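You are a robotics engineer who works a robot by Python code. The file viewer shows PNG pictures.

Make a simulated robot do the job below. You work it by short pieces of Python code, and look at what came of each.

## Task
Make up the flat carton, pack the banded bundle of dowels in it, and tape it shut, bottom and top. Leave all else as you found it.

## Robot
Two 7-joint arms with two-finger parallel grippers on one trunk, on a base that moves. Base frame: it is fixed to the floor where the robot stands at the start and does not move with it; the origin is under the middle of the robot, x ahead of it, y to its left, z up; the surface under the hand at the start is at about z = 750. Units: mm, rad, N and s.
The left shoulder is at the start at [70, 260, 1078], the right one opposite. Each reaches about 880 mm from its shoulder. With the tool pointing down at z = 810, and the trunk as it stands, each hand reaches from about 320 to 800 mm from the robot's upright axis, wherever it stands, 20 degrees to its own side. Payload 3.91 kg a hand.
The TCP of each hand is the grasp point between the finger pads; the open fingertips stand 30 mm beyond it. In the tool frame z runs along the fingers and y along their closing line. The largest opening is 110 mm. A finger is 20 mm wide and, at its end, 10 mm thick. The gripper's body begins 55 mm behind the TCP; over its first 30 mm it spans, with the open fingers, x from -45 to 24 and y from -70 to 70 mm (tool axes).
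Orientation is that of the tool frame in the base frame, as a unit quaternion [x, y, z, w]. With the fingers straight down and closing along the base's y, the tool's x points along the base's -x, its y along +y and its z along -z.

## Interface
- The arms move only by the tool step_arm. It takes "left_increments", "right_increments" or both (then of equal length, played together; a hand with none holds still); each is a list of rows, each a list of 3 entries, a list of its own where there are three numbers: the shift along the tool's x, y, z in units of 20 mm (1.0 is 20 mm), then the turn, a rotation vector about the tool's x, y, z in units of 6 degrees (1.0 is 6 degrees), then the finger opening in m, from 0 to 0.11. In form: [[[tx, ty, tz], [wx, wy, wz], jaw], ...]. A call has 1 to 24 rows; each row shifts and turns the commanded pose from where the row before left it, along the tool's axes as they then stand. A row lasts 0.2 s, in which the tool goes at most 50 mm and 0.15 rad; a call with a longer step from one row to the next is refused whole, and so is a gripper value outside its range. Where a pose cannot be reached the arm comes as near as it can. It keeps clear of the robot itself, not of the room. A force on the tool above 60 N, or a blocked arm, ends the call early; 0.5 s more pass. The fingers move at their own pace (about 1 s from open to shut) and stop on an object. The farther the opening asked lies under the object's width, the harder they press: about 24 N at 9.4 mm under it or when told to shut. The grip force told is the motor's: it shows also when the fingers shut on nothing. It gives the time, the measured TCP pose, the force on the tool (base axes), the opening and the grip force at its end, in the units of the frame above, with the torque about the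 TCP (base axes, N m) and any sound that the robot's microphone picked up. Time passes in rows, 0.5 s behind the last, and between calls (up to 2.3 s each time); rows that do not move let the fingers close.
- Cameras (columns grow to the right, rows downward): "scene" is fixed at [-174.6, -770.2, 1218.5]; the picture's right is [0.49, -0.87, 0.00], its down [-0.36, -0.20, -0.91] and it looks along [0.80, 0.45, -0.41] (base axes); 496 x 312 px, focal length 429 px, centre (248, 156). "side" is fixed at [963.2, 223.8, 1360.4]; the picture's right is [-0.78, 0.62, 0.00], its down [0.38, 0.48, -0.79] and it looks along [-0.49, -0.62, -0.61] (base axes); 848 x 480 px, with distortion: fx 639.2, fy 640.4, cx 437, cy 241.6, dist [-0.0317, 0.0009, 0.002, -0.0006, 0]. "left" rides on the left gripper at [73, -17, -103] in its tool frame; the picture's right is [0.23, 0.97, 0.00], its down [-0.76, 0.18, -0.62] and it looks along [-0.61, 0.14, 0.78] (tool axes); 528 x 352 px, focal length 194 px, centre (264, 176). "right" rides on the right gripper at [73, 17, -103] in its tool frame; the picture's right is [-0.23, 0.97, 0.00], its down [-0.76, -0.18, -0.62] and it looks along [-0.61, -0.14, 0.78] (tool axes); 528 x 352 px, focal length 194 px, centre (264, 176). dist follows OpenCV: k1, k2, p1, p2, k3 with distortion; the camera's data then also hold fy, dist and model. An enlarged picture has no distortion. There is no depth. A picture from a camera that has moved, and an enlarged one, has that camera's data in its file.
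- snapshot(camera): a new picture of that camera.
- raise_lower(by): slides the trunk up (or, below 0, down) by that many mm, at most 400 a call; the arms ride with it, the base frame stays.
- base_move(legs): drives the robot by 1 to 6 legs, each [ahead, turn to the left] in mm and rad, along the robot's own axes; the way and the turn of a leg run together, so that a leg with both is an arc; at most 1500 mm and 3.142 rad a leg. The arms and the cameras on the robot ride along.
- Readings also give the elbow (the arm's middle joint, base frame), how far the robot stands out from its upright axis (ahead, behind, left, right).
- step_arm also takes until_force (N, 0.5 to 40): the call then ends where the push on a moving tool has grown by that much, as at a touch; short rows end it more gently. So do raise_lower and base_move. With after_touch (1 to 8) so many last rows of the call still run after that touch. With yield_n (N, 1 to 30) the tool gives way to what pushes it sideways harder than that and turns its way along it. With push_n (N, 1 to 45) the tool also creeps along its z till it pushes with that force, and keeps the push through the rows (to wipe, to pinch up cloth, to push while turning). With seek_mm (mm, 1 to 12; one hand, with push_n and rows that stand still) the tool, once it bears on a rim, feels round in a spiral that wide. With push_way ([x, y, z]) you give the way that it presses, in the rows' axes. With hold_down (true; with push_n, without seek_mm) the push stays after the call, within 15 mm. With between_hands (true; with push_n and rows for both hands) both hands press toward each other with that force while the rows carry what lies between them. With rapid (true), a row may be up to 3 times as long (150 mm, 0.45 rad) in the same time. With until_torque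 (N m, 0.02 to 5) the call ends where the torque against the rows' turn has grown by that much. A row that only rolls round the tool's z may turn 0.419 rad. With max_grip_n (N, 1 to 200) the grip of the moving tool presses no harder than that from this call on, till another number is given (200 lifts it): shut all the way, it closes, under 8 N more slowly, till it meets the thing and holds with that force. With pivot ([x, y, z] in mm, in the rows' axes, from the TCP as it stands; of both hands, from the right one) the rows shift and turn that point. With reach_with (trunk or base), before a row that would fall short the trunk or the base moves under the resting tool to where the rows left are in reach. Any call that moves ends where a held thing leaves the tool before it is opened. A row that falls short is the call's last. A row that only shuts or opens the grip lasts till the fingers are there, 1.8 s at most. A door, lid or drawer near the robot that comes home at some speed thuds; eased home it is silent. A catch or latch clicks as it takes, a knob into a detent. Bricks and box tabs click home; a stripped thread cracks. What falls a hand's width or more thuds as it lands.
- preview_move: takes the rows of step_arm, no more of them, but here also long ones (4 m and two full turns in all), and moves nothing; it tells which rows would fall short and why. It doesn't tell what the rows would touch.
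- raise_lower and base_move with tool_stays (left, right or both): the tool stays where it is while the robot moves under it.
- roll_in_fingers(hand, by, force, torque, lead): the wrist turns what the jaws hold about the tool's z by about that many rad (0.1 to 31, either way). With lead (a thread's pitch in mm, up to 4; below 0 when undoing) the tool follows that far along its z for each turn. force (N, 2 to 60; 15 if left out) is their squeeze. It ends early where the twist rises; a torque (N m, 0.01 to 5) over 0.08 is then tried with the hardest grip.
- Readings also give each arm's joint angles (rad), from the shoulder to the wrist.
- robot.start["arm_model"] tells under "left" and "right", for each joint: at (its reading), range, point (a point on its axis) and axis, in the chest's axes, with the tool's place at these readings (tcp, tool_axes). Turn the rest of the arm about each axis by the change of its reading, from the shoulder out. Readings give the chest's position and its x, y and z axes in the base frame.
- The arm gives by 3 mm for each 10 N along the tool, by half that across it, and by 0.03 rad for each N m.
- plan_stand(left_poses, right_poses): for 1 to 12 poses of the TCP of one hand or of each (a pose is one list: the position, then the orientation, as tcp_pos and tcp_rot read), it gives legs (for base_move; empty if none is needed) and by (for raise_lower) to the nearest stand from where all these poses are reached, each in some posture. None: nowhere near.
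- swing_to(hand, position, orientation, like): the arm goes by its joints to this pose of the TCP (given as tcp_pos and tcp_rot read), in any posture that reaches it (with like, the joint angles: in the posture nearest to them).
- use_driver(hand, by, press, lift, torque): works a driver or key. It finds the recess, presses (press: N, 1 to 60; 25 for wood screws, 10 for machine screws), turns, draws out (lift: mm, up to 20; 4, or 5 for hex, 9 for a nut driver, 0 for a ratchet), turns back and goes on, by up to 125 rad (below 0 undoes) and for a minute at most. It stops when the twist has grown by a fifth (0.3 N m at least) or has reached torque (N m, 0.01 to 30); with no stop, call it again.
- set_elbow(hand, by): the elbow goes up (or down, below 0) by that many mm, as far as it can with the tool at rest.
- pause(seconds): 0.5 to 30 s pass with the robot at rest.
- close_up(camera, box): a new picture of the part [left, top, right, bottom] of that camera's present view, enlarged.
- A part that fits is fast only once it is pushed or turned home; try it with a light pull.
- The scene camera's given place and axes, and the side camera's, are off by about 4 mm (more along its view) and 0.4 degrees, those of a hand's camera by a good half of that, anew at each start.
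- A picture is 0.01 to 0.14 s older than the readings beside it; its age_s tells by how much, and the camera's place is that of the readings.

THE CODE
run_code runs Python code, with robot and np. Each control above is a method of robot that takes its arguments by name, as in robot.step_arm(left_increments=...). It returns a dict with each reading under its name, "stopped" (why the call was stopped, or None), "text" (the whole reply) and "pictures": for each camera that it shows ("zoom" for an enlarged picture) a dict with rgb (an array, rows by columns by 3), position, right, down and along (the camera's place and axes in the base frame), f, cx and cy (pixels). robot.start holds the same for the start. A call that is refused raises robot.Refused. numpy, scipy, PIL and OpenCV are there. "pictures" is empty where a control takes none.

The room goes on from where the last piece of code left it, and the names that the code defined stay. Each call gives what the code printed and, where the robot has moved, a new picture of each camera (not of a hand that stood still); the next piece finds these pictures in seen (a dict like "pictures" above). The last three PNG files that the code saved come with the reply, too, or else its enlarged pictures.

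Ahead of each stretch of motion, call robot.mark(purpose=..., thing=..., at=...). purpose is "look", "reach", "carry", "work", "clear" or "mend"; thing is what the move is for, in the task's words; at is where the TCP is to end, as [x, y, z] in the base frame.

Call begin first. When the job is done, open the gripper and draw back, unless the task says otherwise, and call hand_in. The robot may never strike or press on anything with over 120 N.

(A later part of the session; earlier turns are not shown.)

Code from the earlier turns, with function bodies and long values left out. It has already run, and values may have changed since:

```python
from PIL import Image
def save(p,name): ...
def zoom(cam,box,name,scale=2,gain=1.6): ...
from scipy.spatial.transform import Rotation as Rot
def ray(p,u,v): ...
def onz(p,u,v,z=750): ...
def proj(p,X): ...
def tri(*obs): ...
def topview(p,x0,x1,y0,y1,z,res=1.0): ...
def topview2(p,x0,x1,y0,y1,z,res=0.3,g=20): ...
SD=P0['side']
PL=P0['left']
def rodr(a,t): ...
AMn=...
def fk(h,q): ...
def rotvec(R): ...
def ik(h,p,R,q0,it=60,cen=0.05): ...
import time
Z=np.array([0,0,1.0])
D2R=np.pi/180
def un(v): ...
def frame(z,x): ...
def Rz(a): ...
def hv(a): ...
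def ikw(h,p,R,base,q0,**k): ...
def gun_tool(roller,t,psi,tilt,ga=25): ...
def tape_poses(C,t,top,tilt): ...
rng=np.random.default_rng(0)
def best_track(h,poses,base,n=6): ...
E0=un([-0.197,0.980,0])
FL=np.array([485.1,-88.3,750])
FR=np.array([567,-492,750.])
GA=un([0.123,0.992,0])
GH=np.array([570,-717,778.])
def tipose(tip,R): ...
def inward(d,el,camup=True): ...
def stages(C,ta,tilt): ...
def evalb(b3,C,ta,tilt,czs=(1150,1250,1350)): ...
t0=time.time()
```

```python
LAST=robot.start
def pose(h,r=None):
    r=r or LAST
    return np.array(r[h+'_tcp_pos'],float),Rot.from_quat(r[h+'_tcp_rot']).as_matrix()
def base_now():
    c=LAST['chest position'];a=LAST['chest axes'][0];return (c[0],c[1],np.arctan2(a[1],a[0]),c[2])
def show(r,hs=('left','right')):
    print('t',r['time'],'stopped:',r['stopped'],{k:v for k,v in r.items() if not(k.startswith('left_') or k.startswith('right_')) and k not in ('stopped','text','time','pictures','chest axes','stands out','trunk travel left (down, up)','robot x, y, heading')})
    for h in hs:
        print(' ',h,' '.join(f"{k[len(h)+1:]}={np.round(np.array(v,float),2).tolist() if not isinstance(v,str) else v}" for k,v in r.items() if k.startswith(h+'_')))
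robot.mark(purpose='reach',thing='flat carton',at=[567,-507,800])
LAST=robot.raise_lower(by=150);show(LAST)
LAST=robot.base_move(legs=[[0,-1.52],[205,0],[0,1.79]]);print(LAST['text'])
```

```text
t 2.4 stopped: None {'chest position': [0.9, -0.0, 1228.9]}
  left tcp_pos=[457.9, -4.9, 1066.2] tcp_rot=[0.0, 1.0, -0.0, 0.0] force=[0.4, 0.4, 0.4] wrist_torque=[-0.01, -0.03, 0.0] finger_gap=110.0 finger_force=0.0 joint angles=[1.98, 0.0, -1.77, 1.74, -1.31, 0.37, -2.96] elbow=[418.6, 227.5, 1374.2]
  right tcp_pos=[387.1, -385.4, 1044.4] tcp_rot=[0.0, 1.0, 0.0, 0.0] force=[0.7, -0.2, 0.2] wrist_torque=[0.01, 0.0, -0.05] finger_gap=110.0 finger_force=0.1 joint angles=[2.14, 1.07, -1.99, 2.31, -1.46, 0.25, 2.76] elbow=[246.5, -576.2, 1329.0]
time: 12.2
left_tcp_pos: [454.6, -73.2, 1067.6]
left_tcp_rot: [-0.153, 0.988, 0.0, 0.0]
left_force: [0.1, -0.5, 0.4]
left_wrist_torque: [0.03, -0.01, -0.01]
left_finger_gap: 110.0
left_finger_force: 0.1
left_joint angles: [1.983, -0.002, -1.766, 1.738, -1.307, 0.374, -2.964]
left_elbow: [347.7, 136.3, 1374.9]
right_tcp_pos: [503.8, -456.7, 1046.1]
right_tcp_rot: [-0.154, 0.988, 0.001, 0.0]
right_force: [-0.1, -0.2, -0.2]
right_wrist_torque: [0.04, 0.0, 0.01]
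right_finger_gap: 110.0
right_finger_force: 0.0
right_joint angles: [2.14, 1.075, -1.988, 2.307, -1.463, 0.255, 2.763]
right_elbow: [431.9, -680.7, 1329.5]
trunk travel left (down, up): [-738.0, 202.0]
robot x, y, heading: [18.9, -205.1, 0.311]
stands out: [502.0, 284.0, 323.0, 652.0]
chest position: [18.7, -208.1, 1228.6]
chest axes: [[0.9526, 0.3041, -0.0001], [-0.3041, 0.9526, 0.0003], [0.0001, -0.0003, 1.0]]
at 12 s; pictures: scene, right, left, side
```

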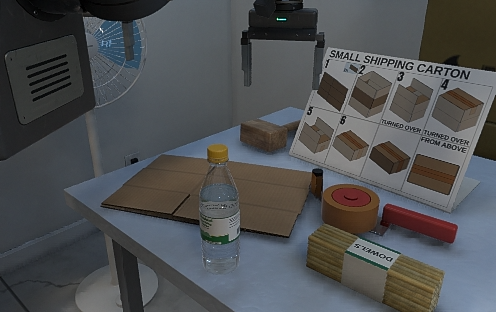

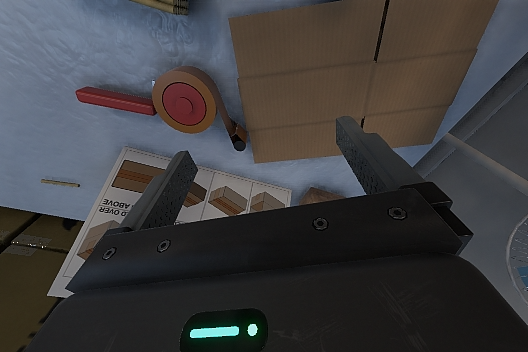

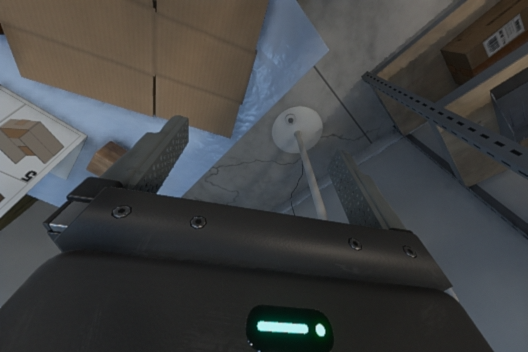

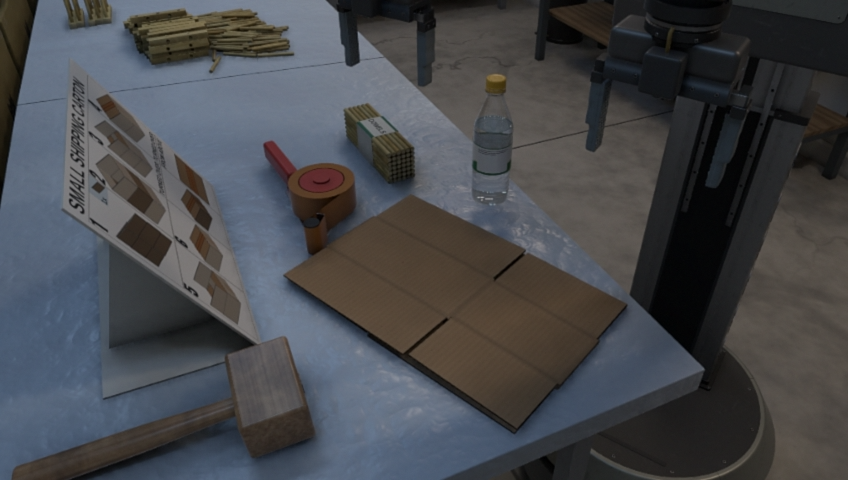

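```python
P1=dict(seen)
zr1=zoom('right',[60,40,280,180],'r1.png',scale=2.5)
JAW={'left':110.,'right':110.}
def slerp(R0,R1,s):
    return R0@Rot.from_rotvec(Rot.from_matrix(R0.T@R1).as_rotvec()*s).as_matrix()
def ang(R0,R1): return np.linalg.norm(Rot.from_matrix(R0.T@R1).as_rotvec())
def path_cost(w,v,om): return np.r_[0,np.cumsum([max(np.linalg.norm(b[0]-a[0])/v,ang(a[1],b[1])/om,1e-6) for a,b in zip(w[:-1],w[1:])])]
def sample(w,c,ss):
    out=[]
    for s in ss:
        x=s*c[-1];i=min(max(np.searchsorted(c,x)-1,0),len(w)-2);f=(x-c[i])/(c[i+1]-c[i])
        out.append((w[i][0]*(1-f)+w[i+1][0]*f,slerp(w[i][1],w[i+1][1],f),w[i+1][2]))
    return out
def rows_of(start,ps):
    p,R=start;rows=[]
    for p1,R1,j in ps:
        rows.append([(R.T@(p1-p)/20).tolist(),(Rot.from_matrix(R.T@R1).as_rotvec()/(6*D2R)).tolist(),float(j)/1000]);p,R=p1,R1
    return rows
def plan(L=None,R=None,v=35,om=0.12,ease=True,sync=False,start=None):
    W={}
    for h,w in (('left',L),('right',R)):
        if w is None: continue
        j=JAW[h];ww=[(*(start[h] if start and h in start else pose(h)),j)]
        for x in w:
            if len(x)>2:j=x[2]
            ww.append((np.array(x[0],float),x[1],j))
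        W[h]=ww
    Cs={h:path_cost(w,v,om) for h,w in W.items()}
    if sync:
        c=np.r_[0,np.cumsum(np.maximum(np.diff(Cs['left']),np.diff(Cs['right'])))];Cs={h:c for h in W}
    m=max(c[-1] for c in Cs.values())
    if ease and m>1.5:
        n=int(np.ceil(m+1.2));wt=np.ones(n);wt[0]=0.55;wt[-1]=0.4
        if n>2: wt[-2]=0.85
    else:
        n=max(1,int(np.ceil(m-1e-6)));wt=np.ones(n)
    ss=np.cumsum(wt)/wt.sum()
    return {h:(W[h][0][:2],sample(W[h],Cs[h],ss)) for h in W}
def run(pl,hold=0,quiet=False,**kw):
    global LAST
    rows={h:rows_of(s,ps)+[[[0,0,0],[0,0,0],ps[-1][2]/1000]]*hold for h,(s,ps) in pl.items()}
    n=len(next(iter(rows.values())));k=int(np.ceil(n/24));b=np.linspace(0,n,k+1).round().astype(int)
    for i in range(k):
        LAST=robot.step_arm(**{h+'_increments':r[b[i]:b[i+1]] for h,r in rows.items()},**kw)
        if LAST['stopped']:break
    for h,(s,ps) in pl.items(): JAW[h]=ps[-1][2]
    if not quiet or LAST['stopped']: show(LAST,tuple(pl))
    for h,(s,ps) in pl.items():
        p,R=pose(h);print('  err',h,p-ps[-1][0],round(ang(R,ps[-1][1]),3),'rows',n)
    return LAST
def go(L=None,R=None,v=35,om=0.12,ease=True,sync=False,start=None,**kw):
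    return run(plan(L,R,v,om,ease,sync,start),**kw)
def prev(pl):
    a={}
    for h,(s,ps) in pl.items():
        if len(ps)>24: ps=[ps[i] for i in np.linspace(0,len(ps)-1,24).round().astype(int)]
        a[h+'_increments']=rows_of(s,ps)
    t=robot.preview_move(**a)['text'];return t
RL=inward(-E0,35);RR=inward(E0,90,False)
pl=plan(L=[(*tipose(FL+E0*14+Z*45,RL),50)],R=[(*tipose(FR-E0*16+Z*75,RR),0)])
t=prev(pl);print(t)
if t.startswith('every'):
    robot.mark(purpose='reach',thing='flat carton',at=pl['right'][1][-1][0].tolist())
    run(pl)
import os
os.remove('r1.png')
```

```text
every row is in reach
t 15.9 stopped: None {"left joints allow a turn about the tool's z of": [1.047, -5.76], "right joints allow a turn about the tool's z of": [2.094, -3.84], 'chest position': [18.8, -205.5, 1226.0]}
  left tcp_pos=[476.8, -50.5, 811.0] tcp_rot=[0.69, -0.56, 0.36, 0.29] force=[-0.1, -0.3, 0.0] wrist_torque=[-0.01, 0.01, 0.02] finger_gap=50.6 finger_force=0.0 joint angles=[1.05, 0.47, -1.6, 1.51, -0.56, 0.24, -2.35] elbow=[251.9, 291.7, 1046.7]
  right tcp_pos=[572.2, -508.0, 856.1] tcp_rot=[0.77, -0.64, -0.0, 0.0] force=[-0.7, -0.2, -0.1] wrist_torque=[-0.01, -0.02, -0.01] finger_gap=0.0 finger_force=17.9 joint angles=[1.67, 1.08, -2.12, 1.85, -1.12, -0.08, 0.85] elbow=[455.1, -676.3, 1228.4]
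  err left [-0.7 -0.  -1.2] 0.007 rows 16
  err right [ 2.  -0.3  1.1] 0.01 rows 16
at 16 s; pictures: scene, right, left, side, 031_zoom.png
```

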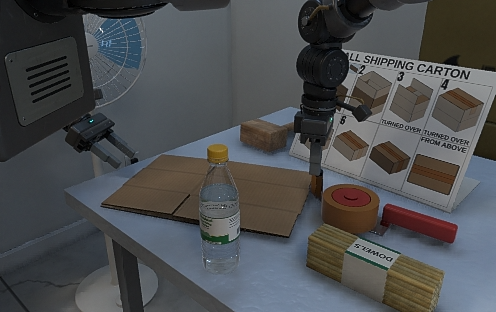

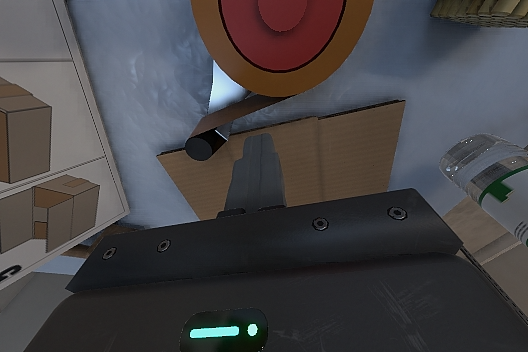

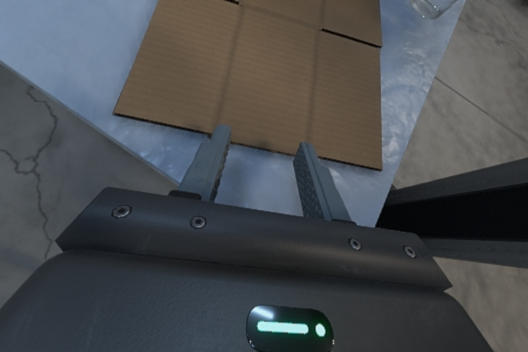

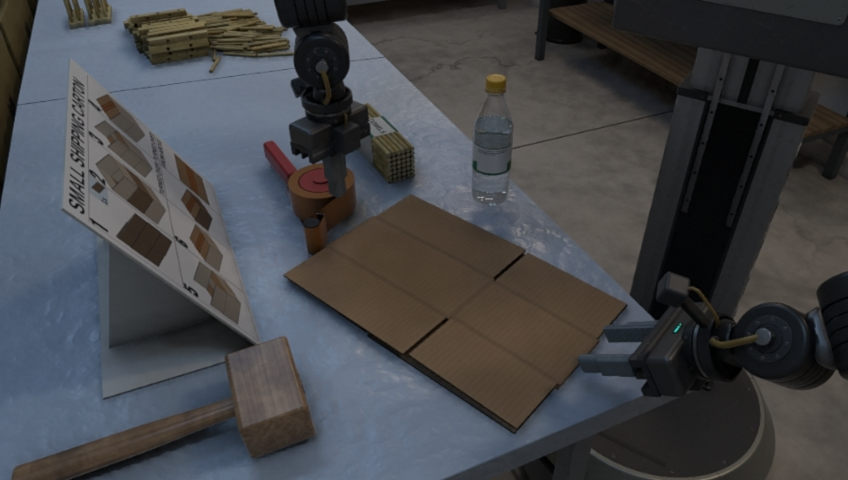

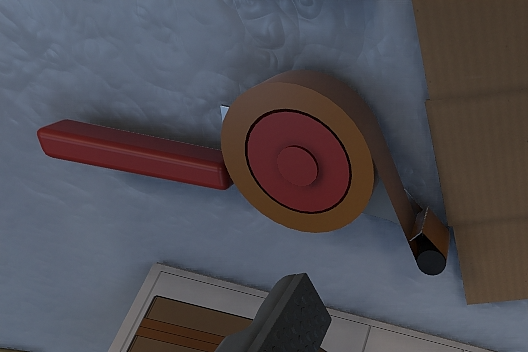

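```python
zr2=zoom('right',[170,50,340,170],'r2.png',scale=2.5)
zl2=zoom('left',[190,100,340,190],'l2.png',scale=2.5)
Image.fromarray(topview2(zr2,490,680,-620,-460,761,res=0.2,g=10)).save('r3.png')
print('R roller',onz(zr1,431*2.5,263*2.5,805.4),'hub',onz(zr1,297*2.5,164*2.5,806.7))
```

```text
R roller [ 629.6 -496.8  805.4] hub [ 554.3 -593.8  806.7]
at 16 s; pictures: r2.png, l2.png, r3.png
```

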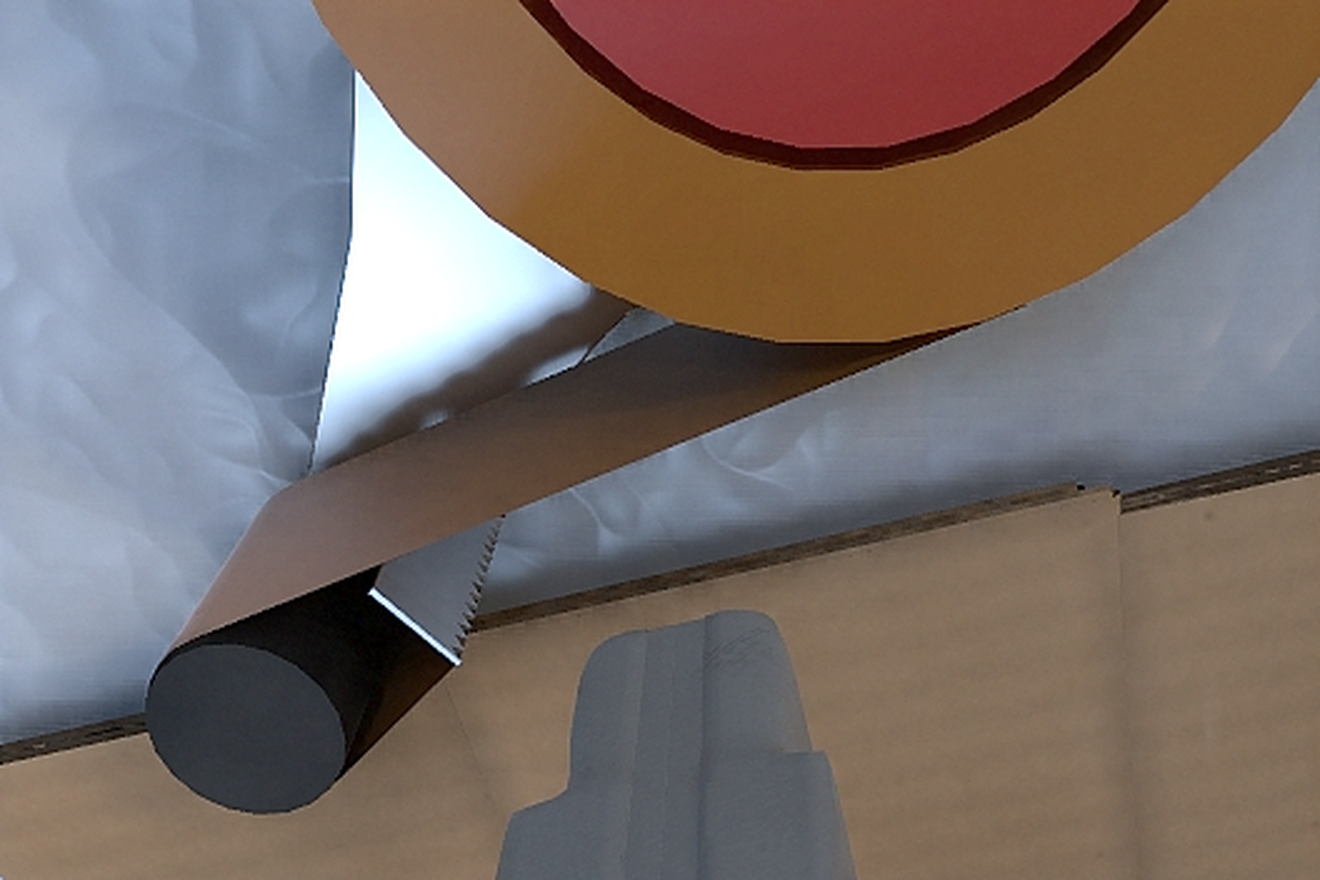

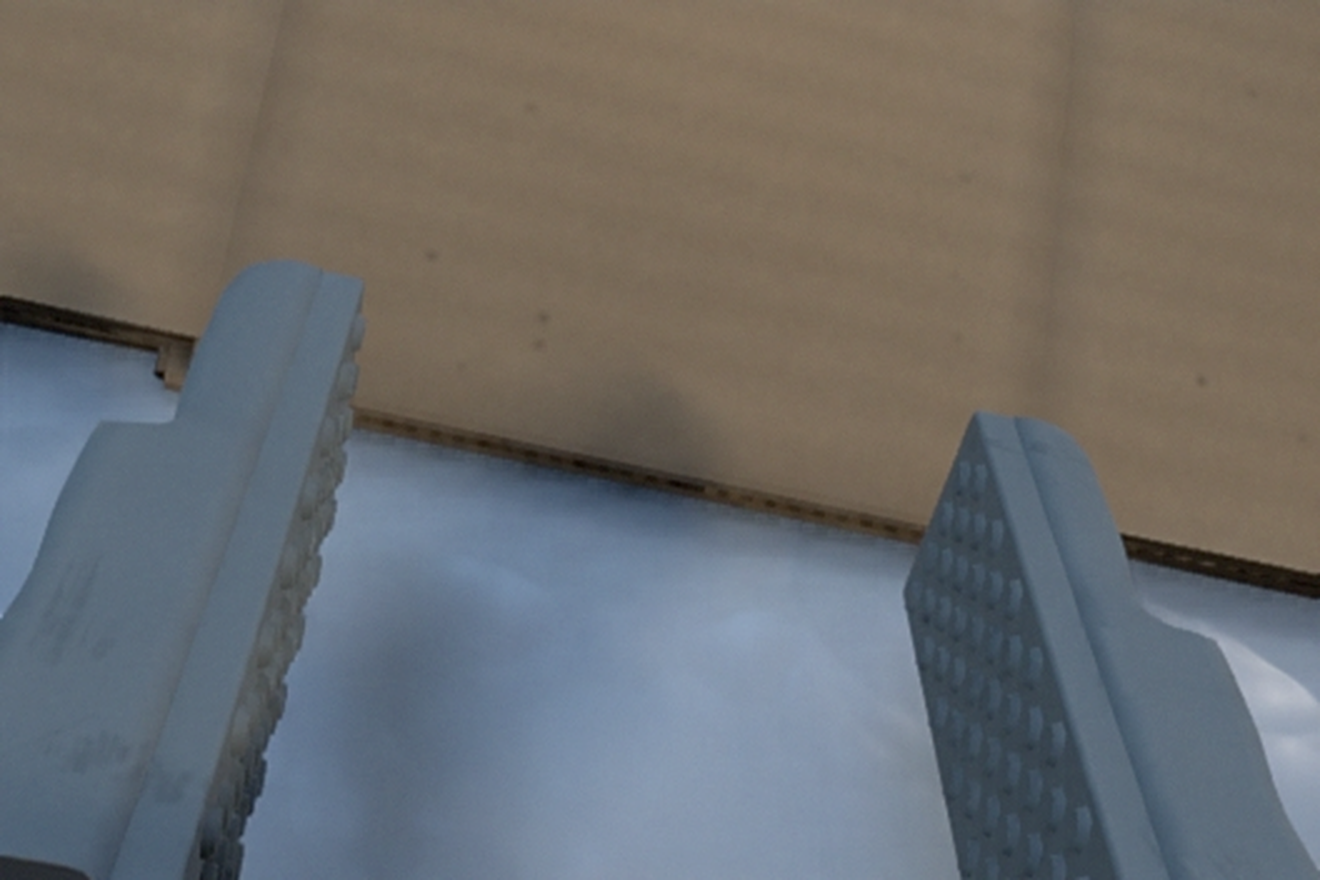

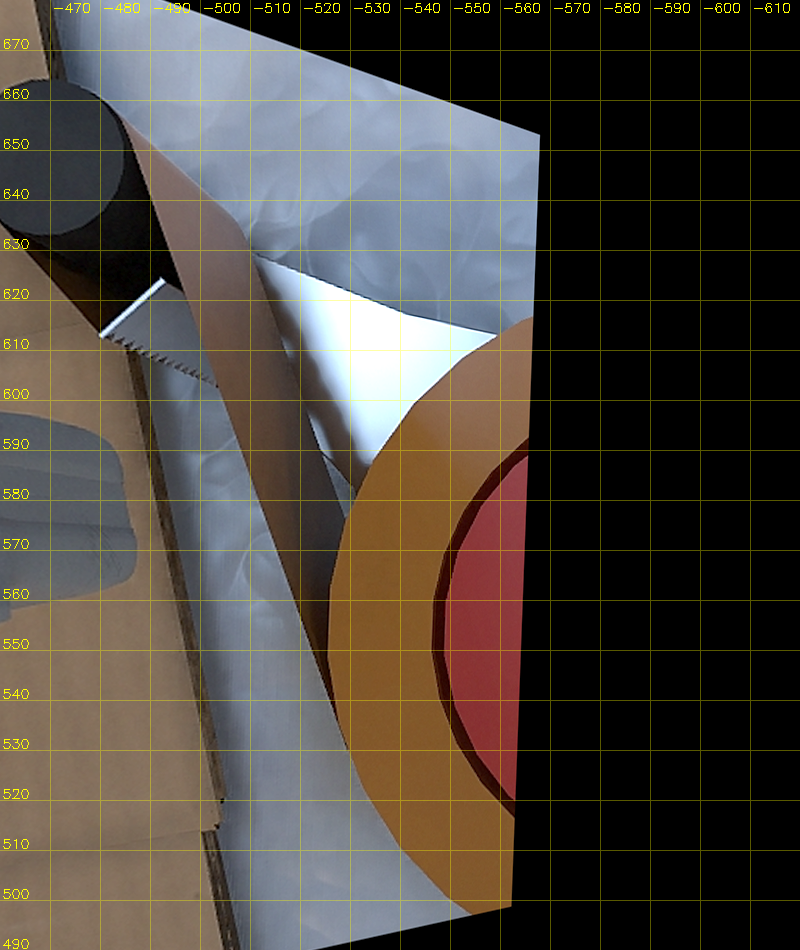

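```python
def tip(h): 
    p,R=pose(h);return p+30*R[:,2]
def rel(h,d,jaw=None):
    p,R=pose(h);return (p+np.array(d,float),R) if jaw is None else (p+np.array(d,float),R,jaw)
robot.mark(purpose='reach',thing='flat carton',at=[570,-508,782])
go(L=[(*tipose(FL+E0*6+Z*14,RL),50)],R=[(*tipose(FR-E0*16.5+Z*10,RR),0)],v=20)
go(L=[rel('left',[0,0,-12])],R=[rel('right',[0,0,-12])],v=1.5,ease=False,until_force=3)
print(tip('left'),tip('right'))
```

```text
t 17.4 stopped: None {"left joints allow a turn about the tool's z of": [1.047, -5.934], "right joints allow a turn about the tool's z of": [2.269, -3.84], 'chest position': [18.8, -205.7, 1225.9]}
  left tcp_pos=[479.7, -57.6, 782.2] tcp_rot=[0.68, -0.57, 0.36, 0.29] force=[-0.9, 0.3, -0.2] wrist_torque=[0.01, 0.01, -0.04] finger_gap=50.6 finger_force=0.0 joint angles=[1.02, 0.43, -1.63, 1.42, -0.53, 0.26, -2.4] elbow=[255.0, 275.5, 1035.2]
  right tcp_pos=[568.0, -507.1, 791.1] tcp_rot=[0.78, -0.63, -0.0, -0.0] force=[0.0, -0.8, 0.4] wrist_torque=[0.0, 0.0, 0.06] finger_gap=0.0 finger_force=17.6 joint angles=[1.49, 1.04, -2.13, 1.74, -0.96, -0.14, 0.78] elbow=[462.5, -669.2, 1192.8]
  err left [0.6 0.7 1. ] 0.01 rows 5
  err right [-2.3  1.1  1.1] 0.005 rows 5
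t 19.2 stopped: stopped in row 7 (left hand): the force on the tool changed by as much as was asked; the commanded pose now lies on the row's line, as far along as the tool got {"left joints allow a turn about the tool's z of": [1.047, -5.934], "right joints allow a turn about the tool's z of": [2.269, -3.84], 'chest position': [18.7, -205.9, 1225.9], 'stopped in row 7 (left hand)': "the force on the tool changed by as much as was asked; the commanded pose now lies on the row's line, as far along as the tool got"}
  left tcp_pos=[480.1, -57.6, 776.1] tcp_rot=[0.68, -0.56, 0.36, 0.29] force=[0.6, 0.6, 0.6] wrist_torque=[-0.01, 0.04, -0.04] finger_gap=50.6 finger_force=0.2 joint angles=[1.01, 0.42, -1.63, 1.4, -0.52, 0.27, -2.42] elbow=[255.6, 274.6, 1035.3]
  right tcp_pos=[568.4, -509.6, 782.1] tcp_rot=[0.78, -0.63, 0.0, -0.0] force=[-0.2, -0.2, 0.6] wrist_torque=[-0.04, 0.0, -0.02] finger_gap=0.0 finger_force=18.3 joint angles=[1.47, 1.03, -2.12, 1.73, -0.94, -0.15, 0.77] elbow=[461.5, -663.5, 1187.9]
  err left [0.4 0.  5.9] 0.002 rows 8
  err right [ 0.4 -2.5  3. ] 0.002 rows 8
[484.9 -81.7 758.9] [ 568.4 -509.6  752.1]
at 19 s; pictures: scene, right, left, side
```

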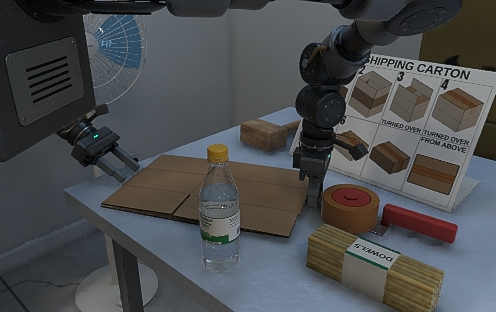

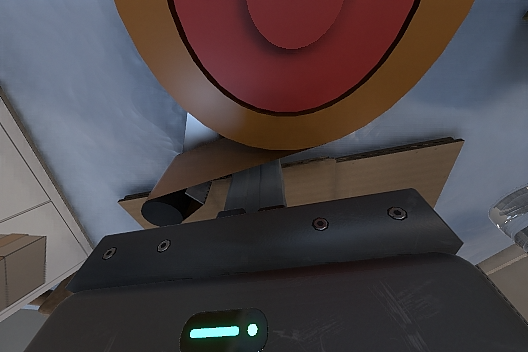

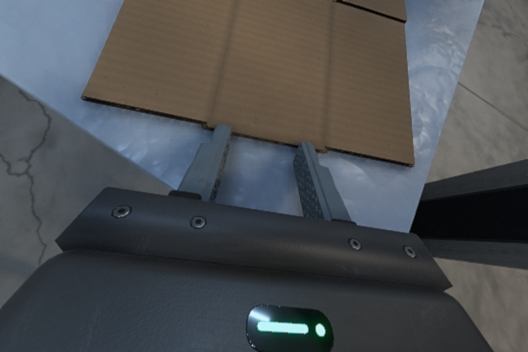

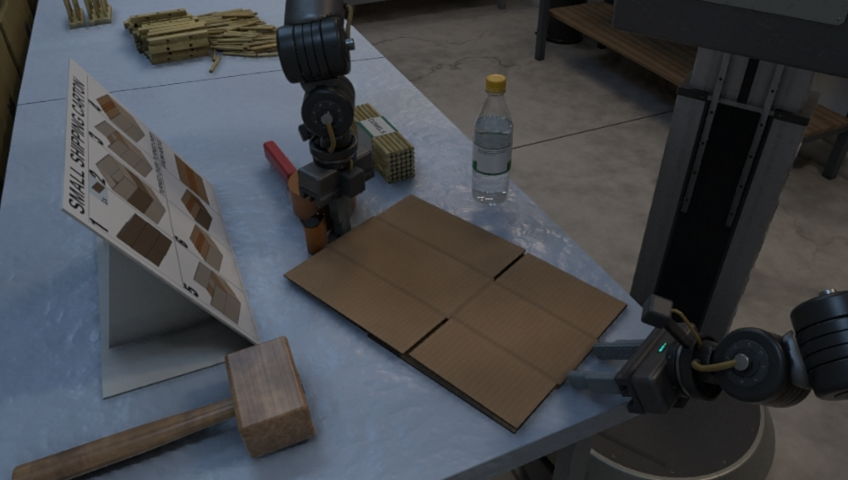

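```python
def show(r,hs=('left','right')):
    ex={k:v for k,v in r.items() if not(k.startswith('left') or k.startswith('right') or k.startswith('stopped')) and k not in ('text','time','pictures','chest axes','stands out','trunk travel left (down, up)','robot x, y, heading','chest position')}
    print('t',r['time'],'stopped:',r['stopped'],ex or '','chest z',r['chest position'][2])
    for h in hs:
        print(' ',h,'tip',tip(h),' '.join(f"{k[len(h)+1:]}={np.round(np.array(v,float),2).tolist() if not isinstance(v,str) else v}" for k,v in r.items() if k.startswith(h) and 'allow' not in k and 'rot' not in k))
robot.mark(purpose='work',thing='flat carton',at=[563,-482,782])
go(L=[rel('left',[0,0,-2])],R=[rel('right',E0*28)],v=2,ease=False,until_force=16)
```

```text
t 22.7 stopped: stopped in row 14 (right hand): the force on the tool changed by as much as was asked; the commanded pose now lies on the row's line, as far along as the tool got  chest z 1225.8
  left tip [484.2 -76.8 758.4] tcp_pos=[479.5, -52.7, 775.7] force=[-0.2, 1.6, 0.2] wrist_torque=[0.03, 0.02, -0.05] finger_gap=50.7 finger_force=0.3 joint angles=[1.01, 0.43, -1.63, 1.4, -0.53, 0.28, -2.42] elbow=[253.5, 276.0, 1035.6]
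  right tip [ 565.4 -488.3  751.8] tcp_pos=[565.3, -487.9, 781.8] force=[0.3, -1.1, -0.3] wrist_torque=[-0.04, -0.02, 0.02] finger_gap=0.0 finger_force=18.2 joint angles=[1.46, 0.99, -2.1, 1.75, -0.97, -0.18, 0.84] elbow=[472.8, -650.7, 1187.2]
  err left [-0.6  4.9  1.6] 0.004 rows 14
  err right [ 2.4 -5.8 -0.3] 0.014 rows 14
at 23 s; pictures: scene, right, left, side
```

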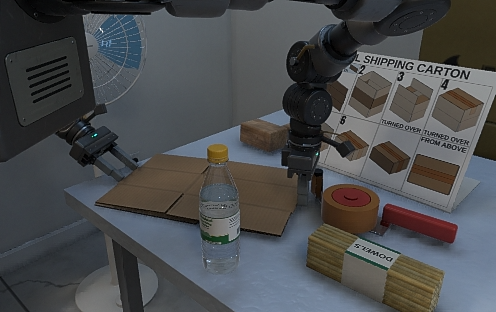

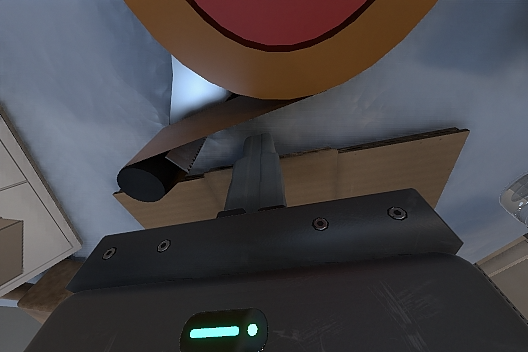

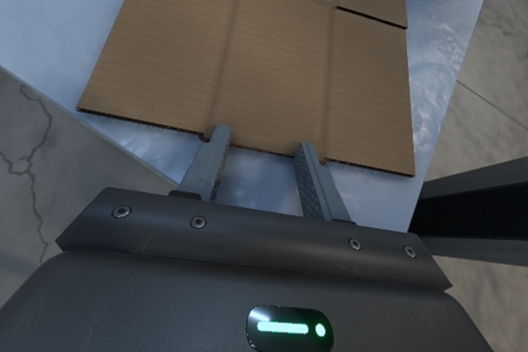

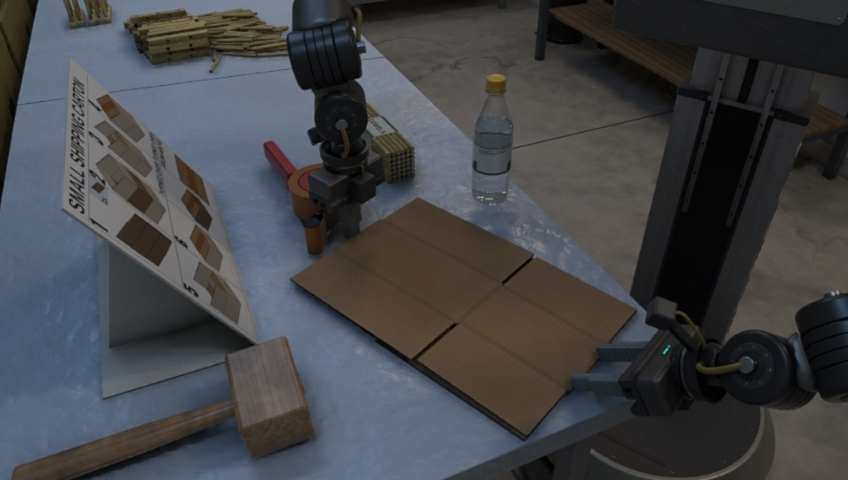

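```python
tipR0=tip('right').copy();tipL0=tip('left').copy()
robot.mark(purpose='work',thing='flat carton',at=(pose('right')[0]+E0*11+Z*28).tolist())
go(L=[rel('left',[0,0,-2]),rel('left',[0,0,-2])],R=[rel('right',E0*8),rel('right',E0*11.5+Z*28)],v=4,ease=False,sync=True,hold=2)
za=zoom('scene',[85,130,325,260],'a1.png',scale=2.5)
```

```text
t 25.2 stopped: None  chest z 1227.1
  left tip [483.8 -73.5 757.9] tcp_pos=[479.1, -49.5, 775.3] force=[-2.7, 10.2, 6.8] mean force=[-2.66, 9.51, 6.34] wrist_torque=[0.05, 0.09, -0.19] finger_gap=50.7 finger_force=0.3 joint angles=[1.02, 0.43, -1.64, 1.4, -0.53, 0.29, -2.42] elbow=[254.3, 280.0, 1033.7]
  right tip [ 563.  -483.6  780.8] tcp_pos=[562.8, -483.2, 810.8] force=[2.2, -12.9, -0.1] mean force=[2.66, -12.75, 0.65] wrist_torque=[-0.33, -0.07, -0.02] finger_gap=0.0 finger_force=18.1 joint angles=[1.52, 1.01, -2.08, 1.83, -1.04, -0.18, 0.89] elbow=[469.8, -656.9, 1197.2]
  err left [-0.4  3.2  1.6] 0.004 rows 12
  err right [-0.2 -6.6  1. ] 0.009 rows 12
at 25 s; pictures: scene, right, left, side, a1.png
```

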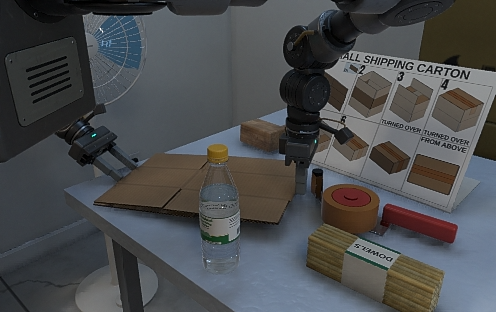

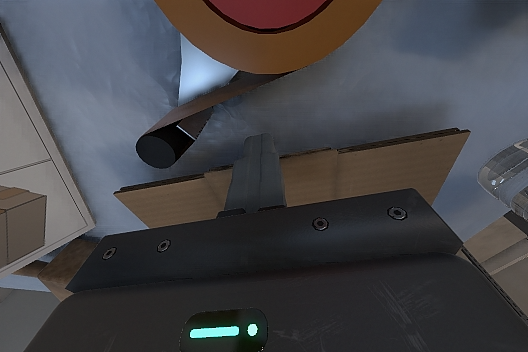

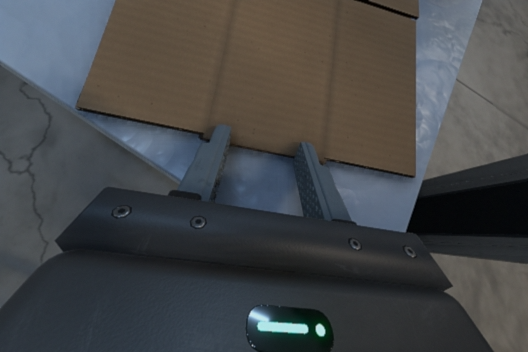

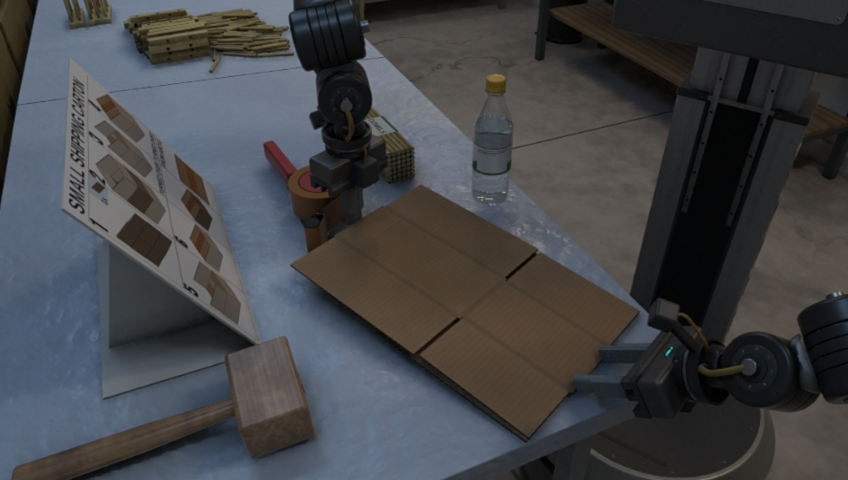

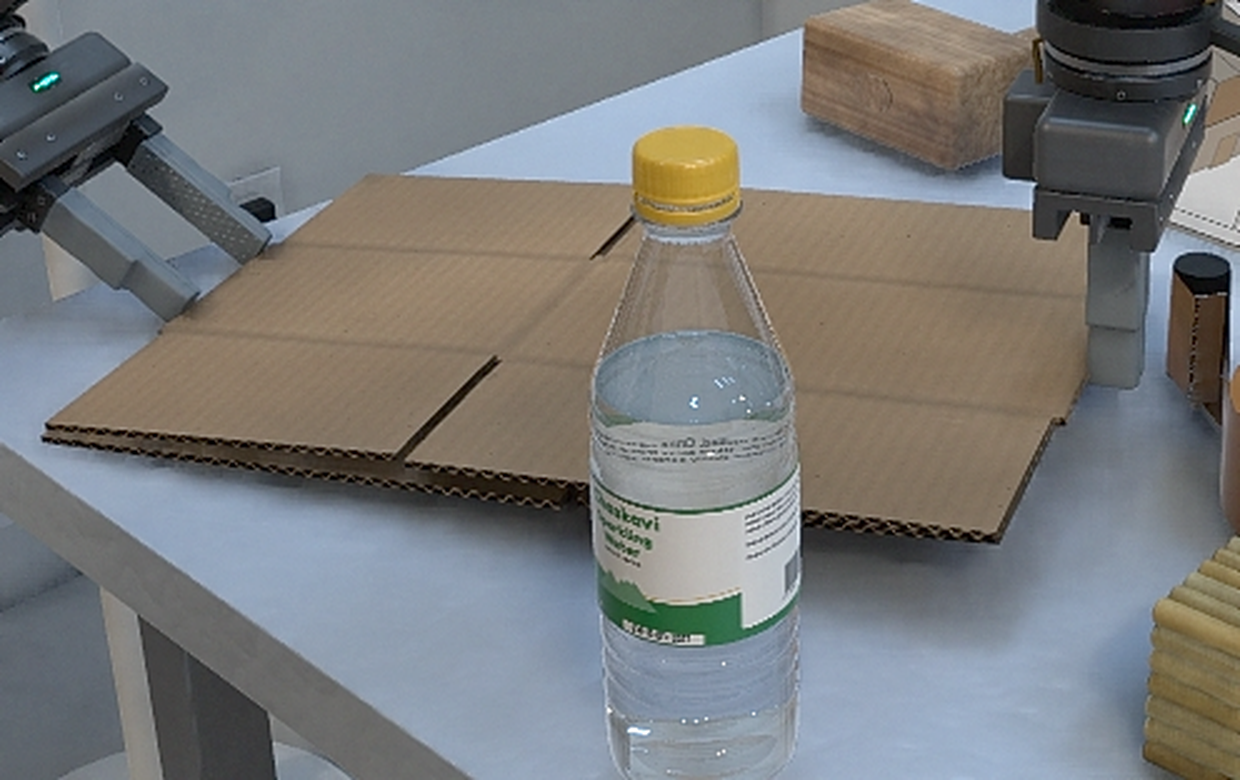

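```python
go(R=[rel('right',E0*8)],v=2.7,ease=False,hold=2);show(LAST,('left',))
za=zoom('scene',[85,130,325,260],'a1.png',scale=2.5)
```

```text
t 26.3 stopped: None  chest z 1227.1
  right tip [ 562.4 -479.2  779.1] tcp_pos=[562.1, -478.4, 809.1] force=[4.5, -21.5, 1.5] mean force=[4.72, -21.77, 1.0] wrist_torque=[-0.62, -0.11, -0.04] finger_gap=0.0 finger_force=17.7 joint angles=[1.51, 0.99, -2.08, 1.83, -1.05, -0.19, 0.92] elbow=[473.7, -650.6, 1197.1]
  err right [ 0.9 -3.  -1.7] 0.016 rows 5
t 26.3 stopped: None  chest z 1227.1
  left tip [484.  -69.4 758.7] tcp_pos=[479.4, -45.5, 776.2] force=[-4.8, 18.2, 8.3] mean force=[-4.52, 16.62, 8.08] wrist_torque=[0.13, 0.16, -0.26] finger_gap=50.7 finger_force=0.4 joint angles=[1.02, 0.44, -1.64, 1.4, -0.54, 0.29, -2.42] elbow=[253.8, 280.2, 1039.4]
at 26 s; pictures: scene, right, left, side, a1.png
```

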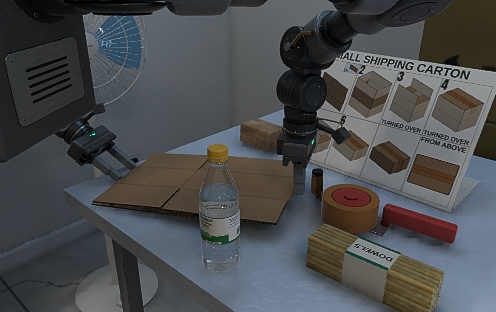

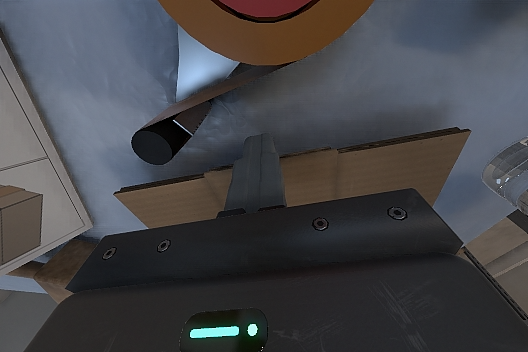

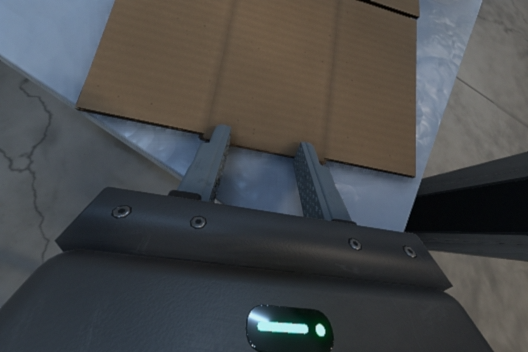

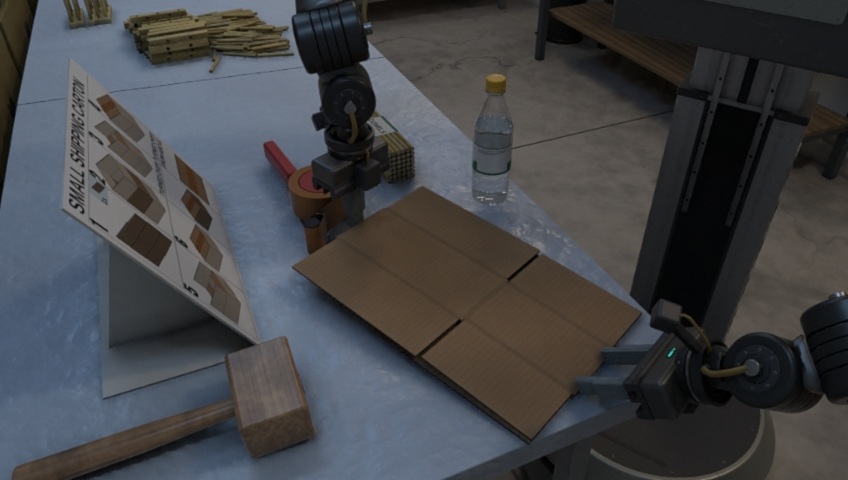

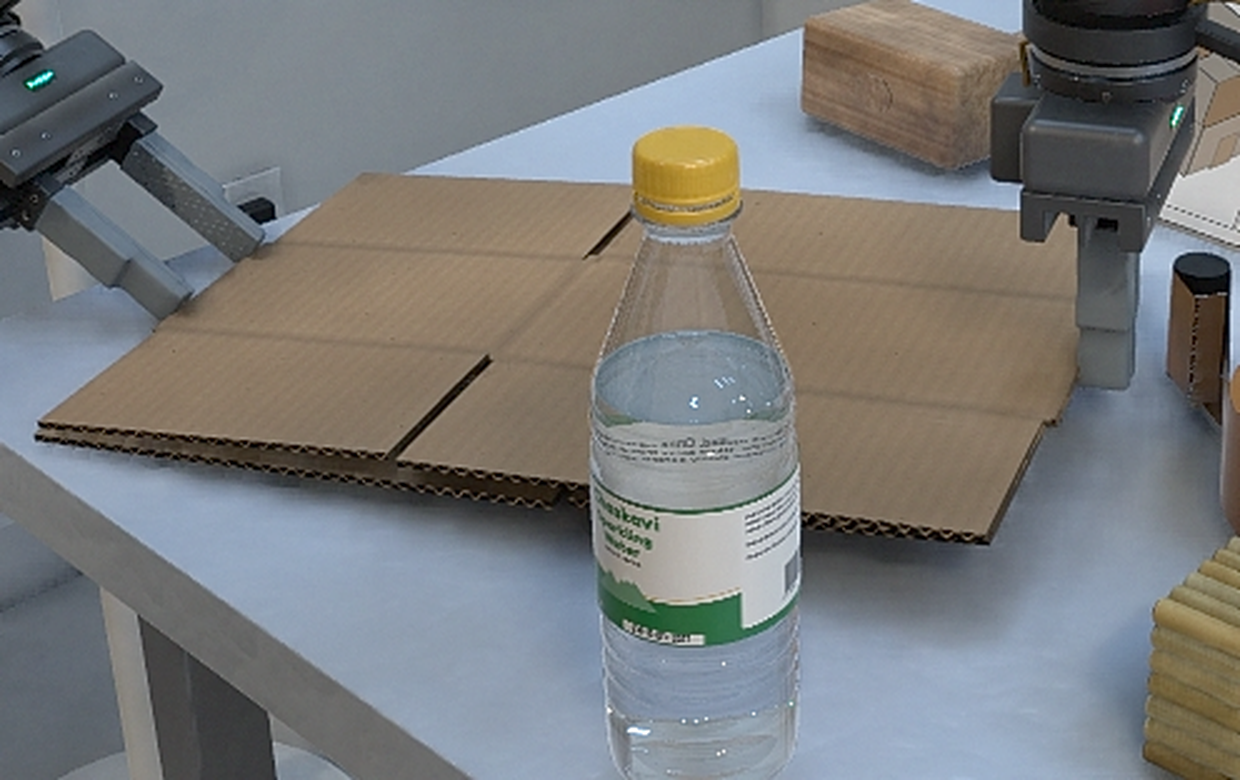

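```python
robot.mark(purpose='mend',thing='flat carton',at=[567,-491,783])
go(R=[rel('right',-E0*11),rel('right',-E0*14-Z*26),rel('right',-E0*23-Z*26.5)],v=10,ease=False)
zs=zoom('side',[270,180,660,450],'a2.png',scale=1.8)
za=zoom('scene',[85,130,325,260],'a1.png',scale=2.5)
show(LAST,('left',))
```

```text
t 27.7 stopped: None  chest z 1227.0
  right tip [ 564.3 -491.8  751.8] tcp_pos=[564.1, -491.8, 781.8] force=[-0.5, -0.6, 0.5] wrist_torque=[0.03, 0.01, -0.02] finger_gap=0.0 finger_force=18.3 joint angles=[1.44, 1.01, -2.08, 1.75, -0.97, -0.18, 0.81] elbow=[468.1, -659.3, 1180.7]
  err right [-2.5  9.1 -0.8] 0.03 rows 5
t 27.7 stopped: None  chest z 1227.0
  left tip [486.  -77.9 759.2] tcp_pos=[481.2, -53.8, 776.4] force=[0.4, 2.4, 5.4] wrist_torque=[-0.1, 0.1, -0.05] finger_gap=50.7 finger_force=0.0 joint angles=[1.01, 0.42, -1.63, 1.4, -0.52, 0.28, -2.42] elbow=[256.9, 276.6, 1035.6]
at 28 s; pictures: scene, right, left, side, a2.png, a1.png
```

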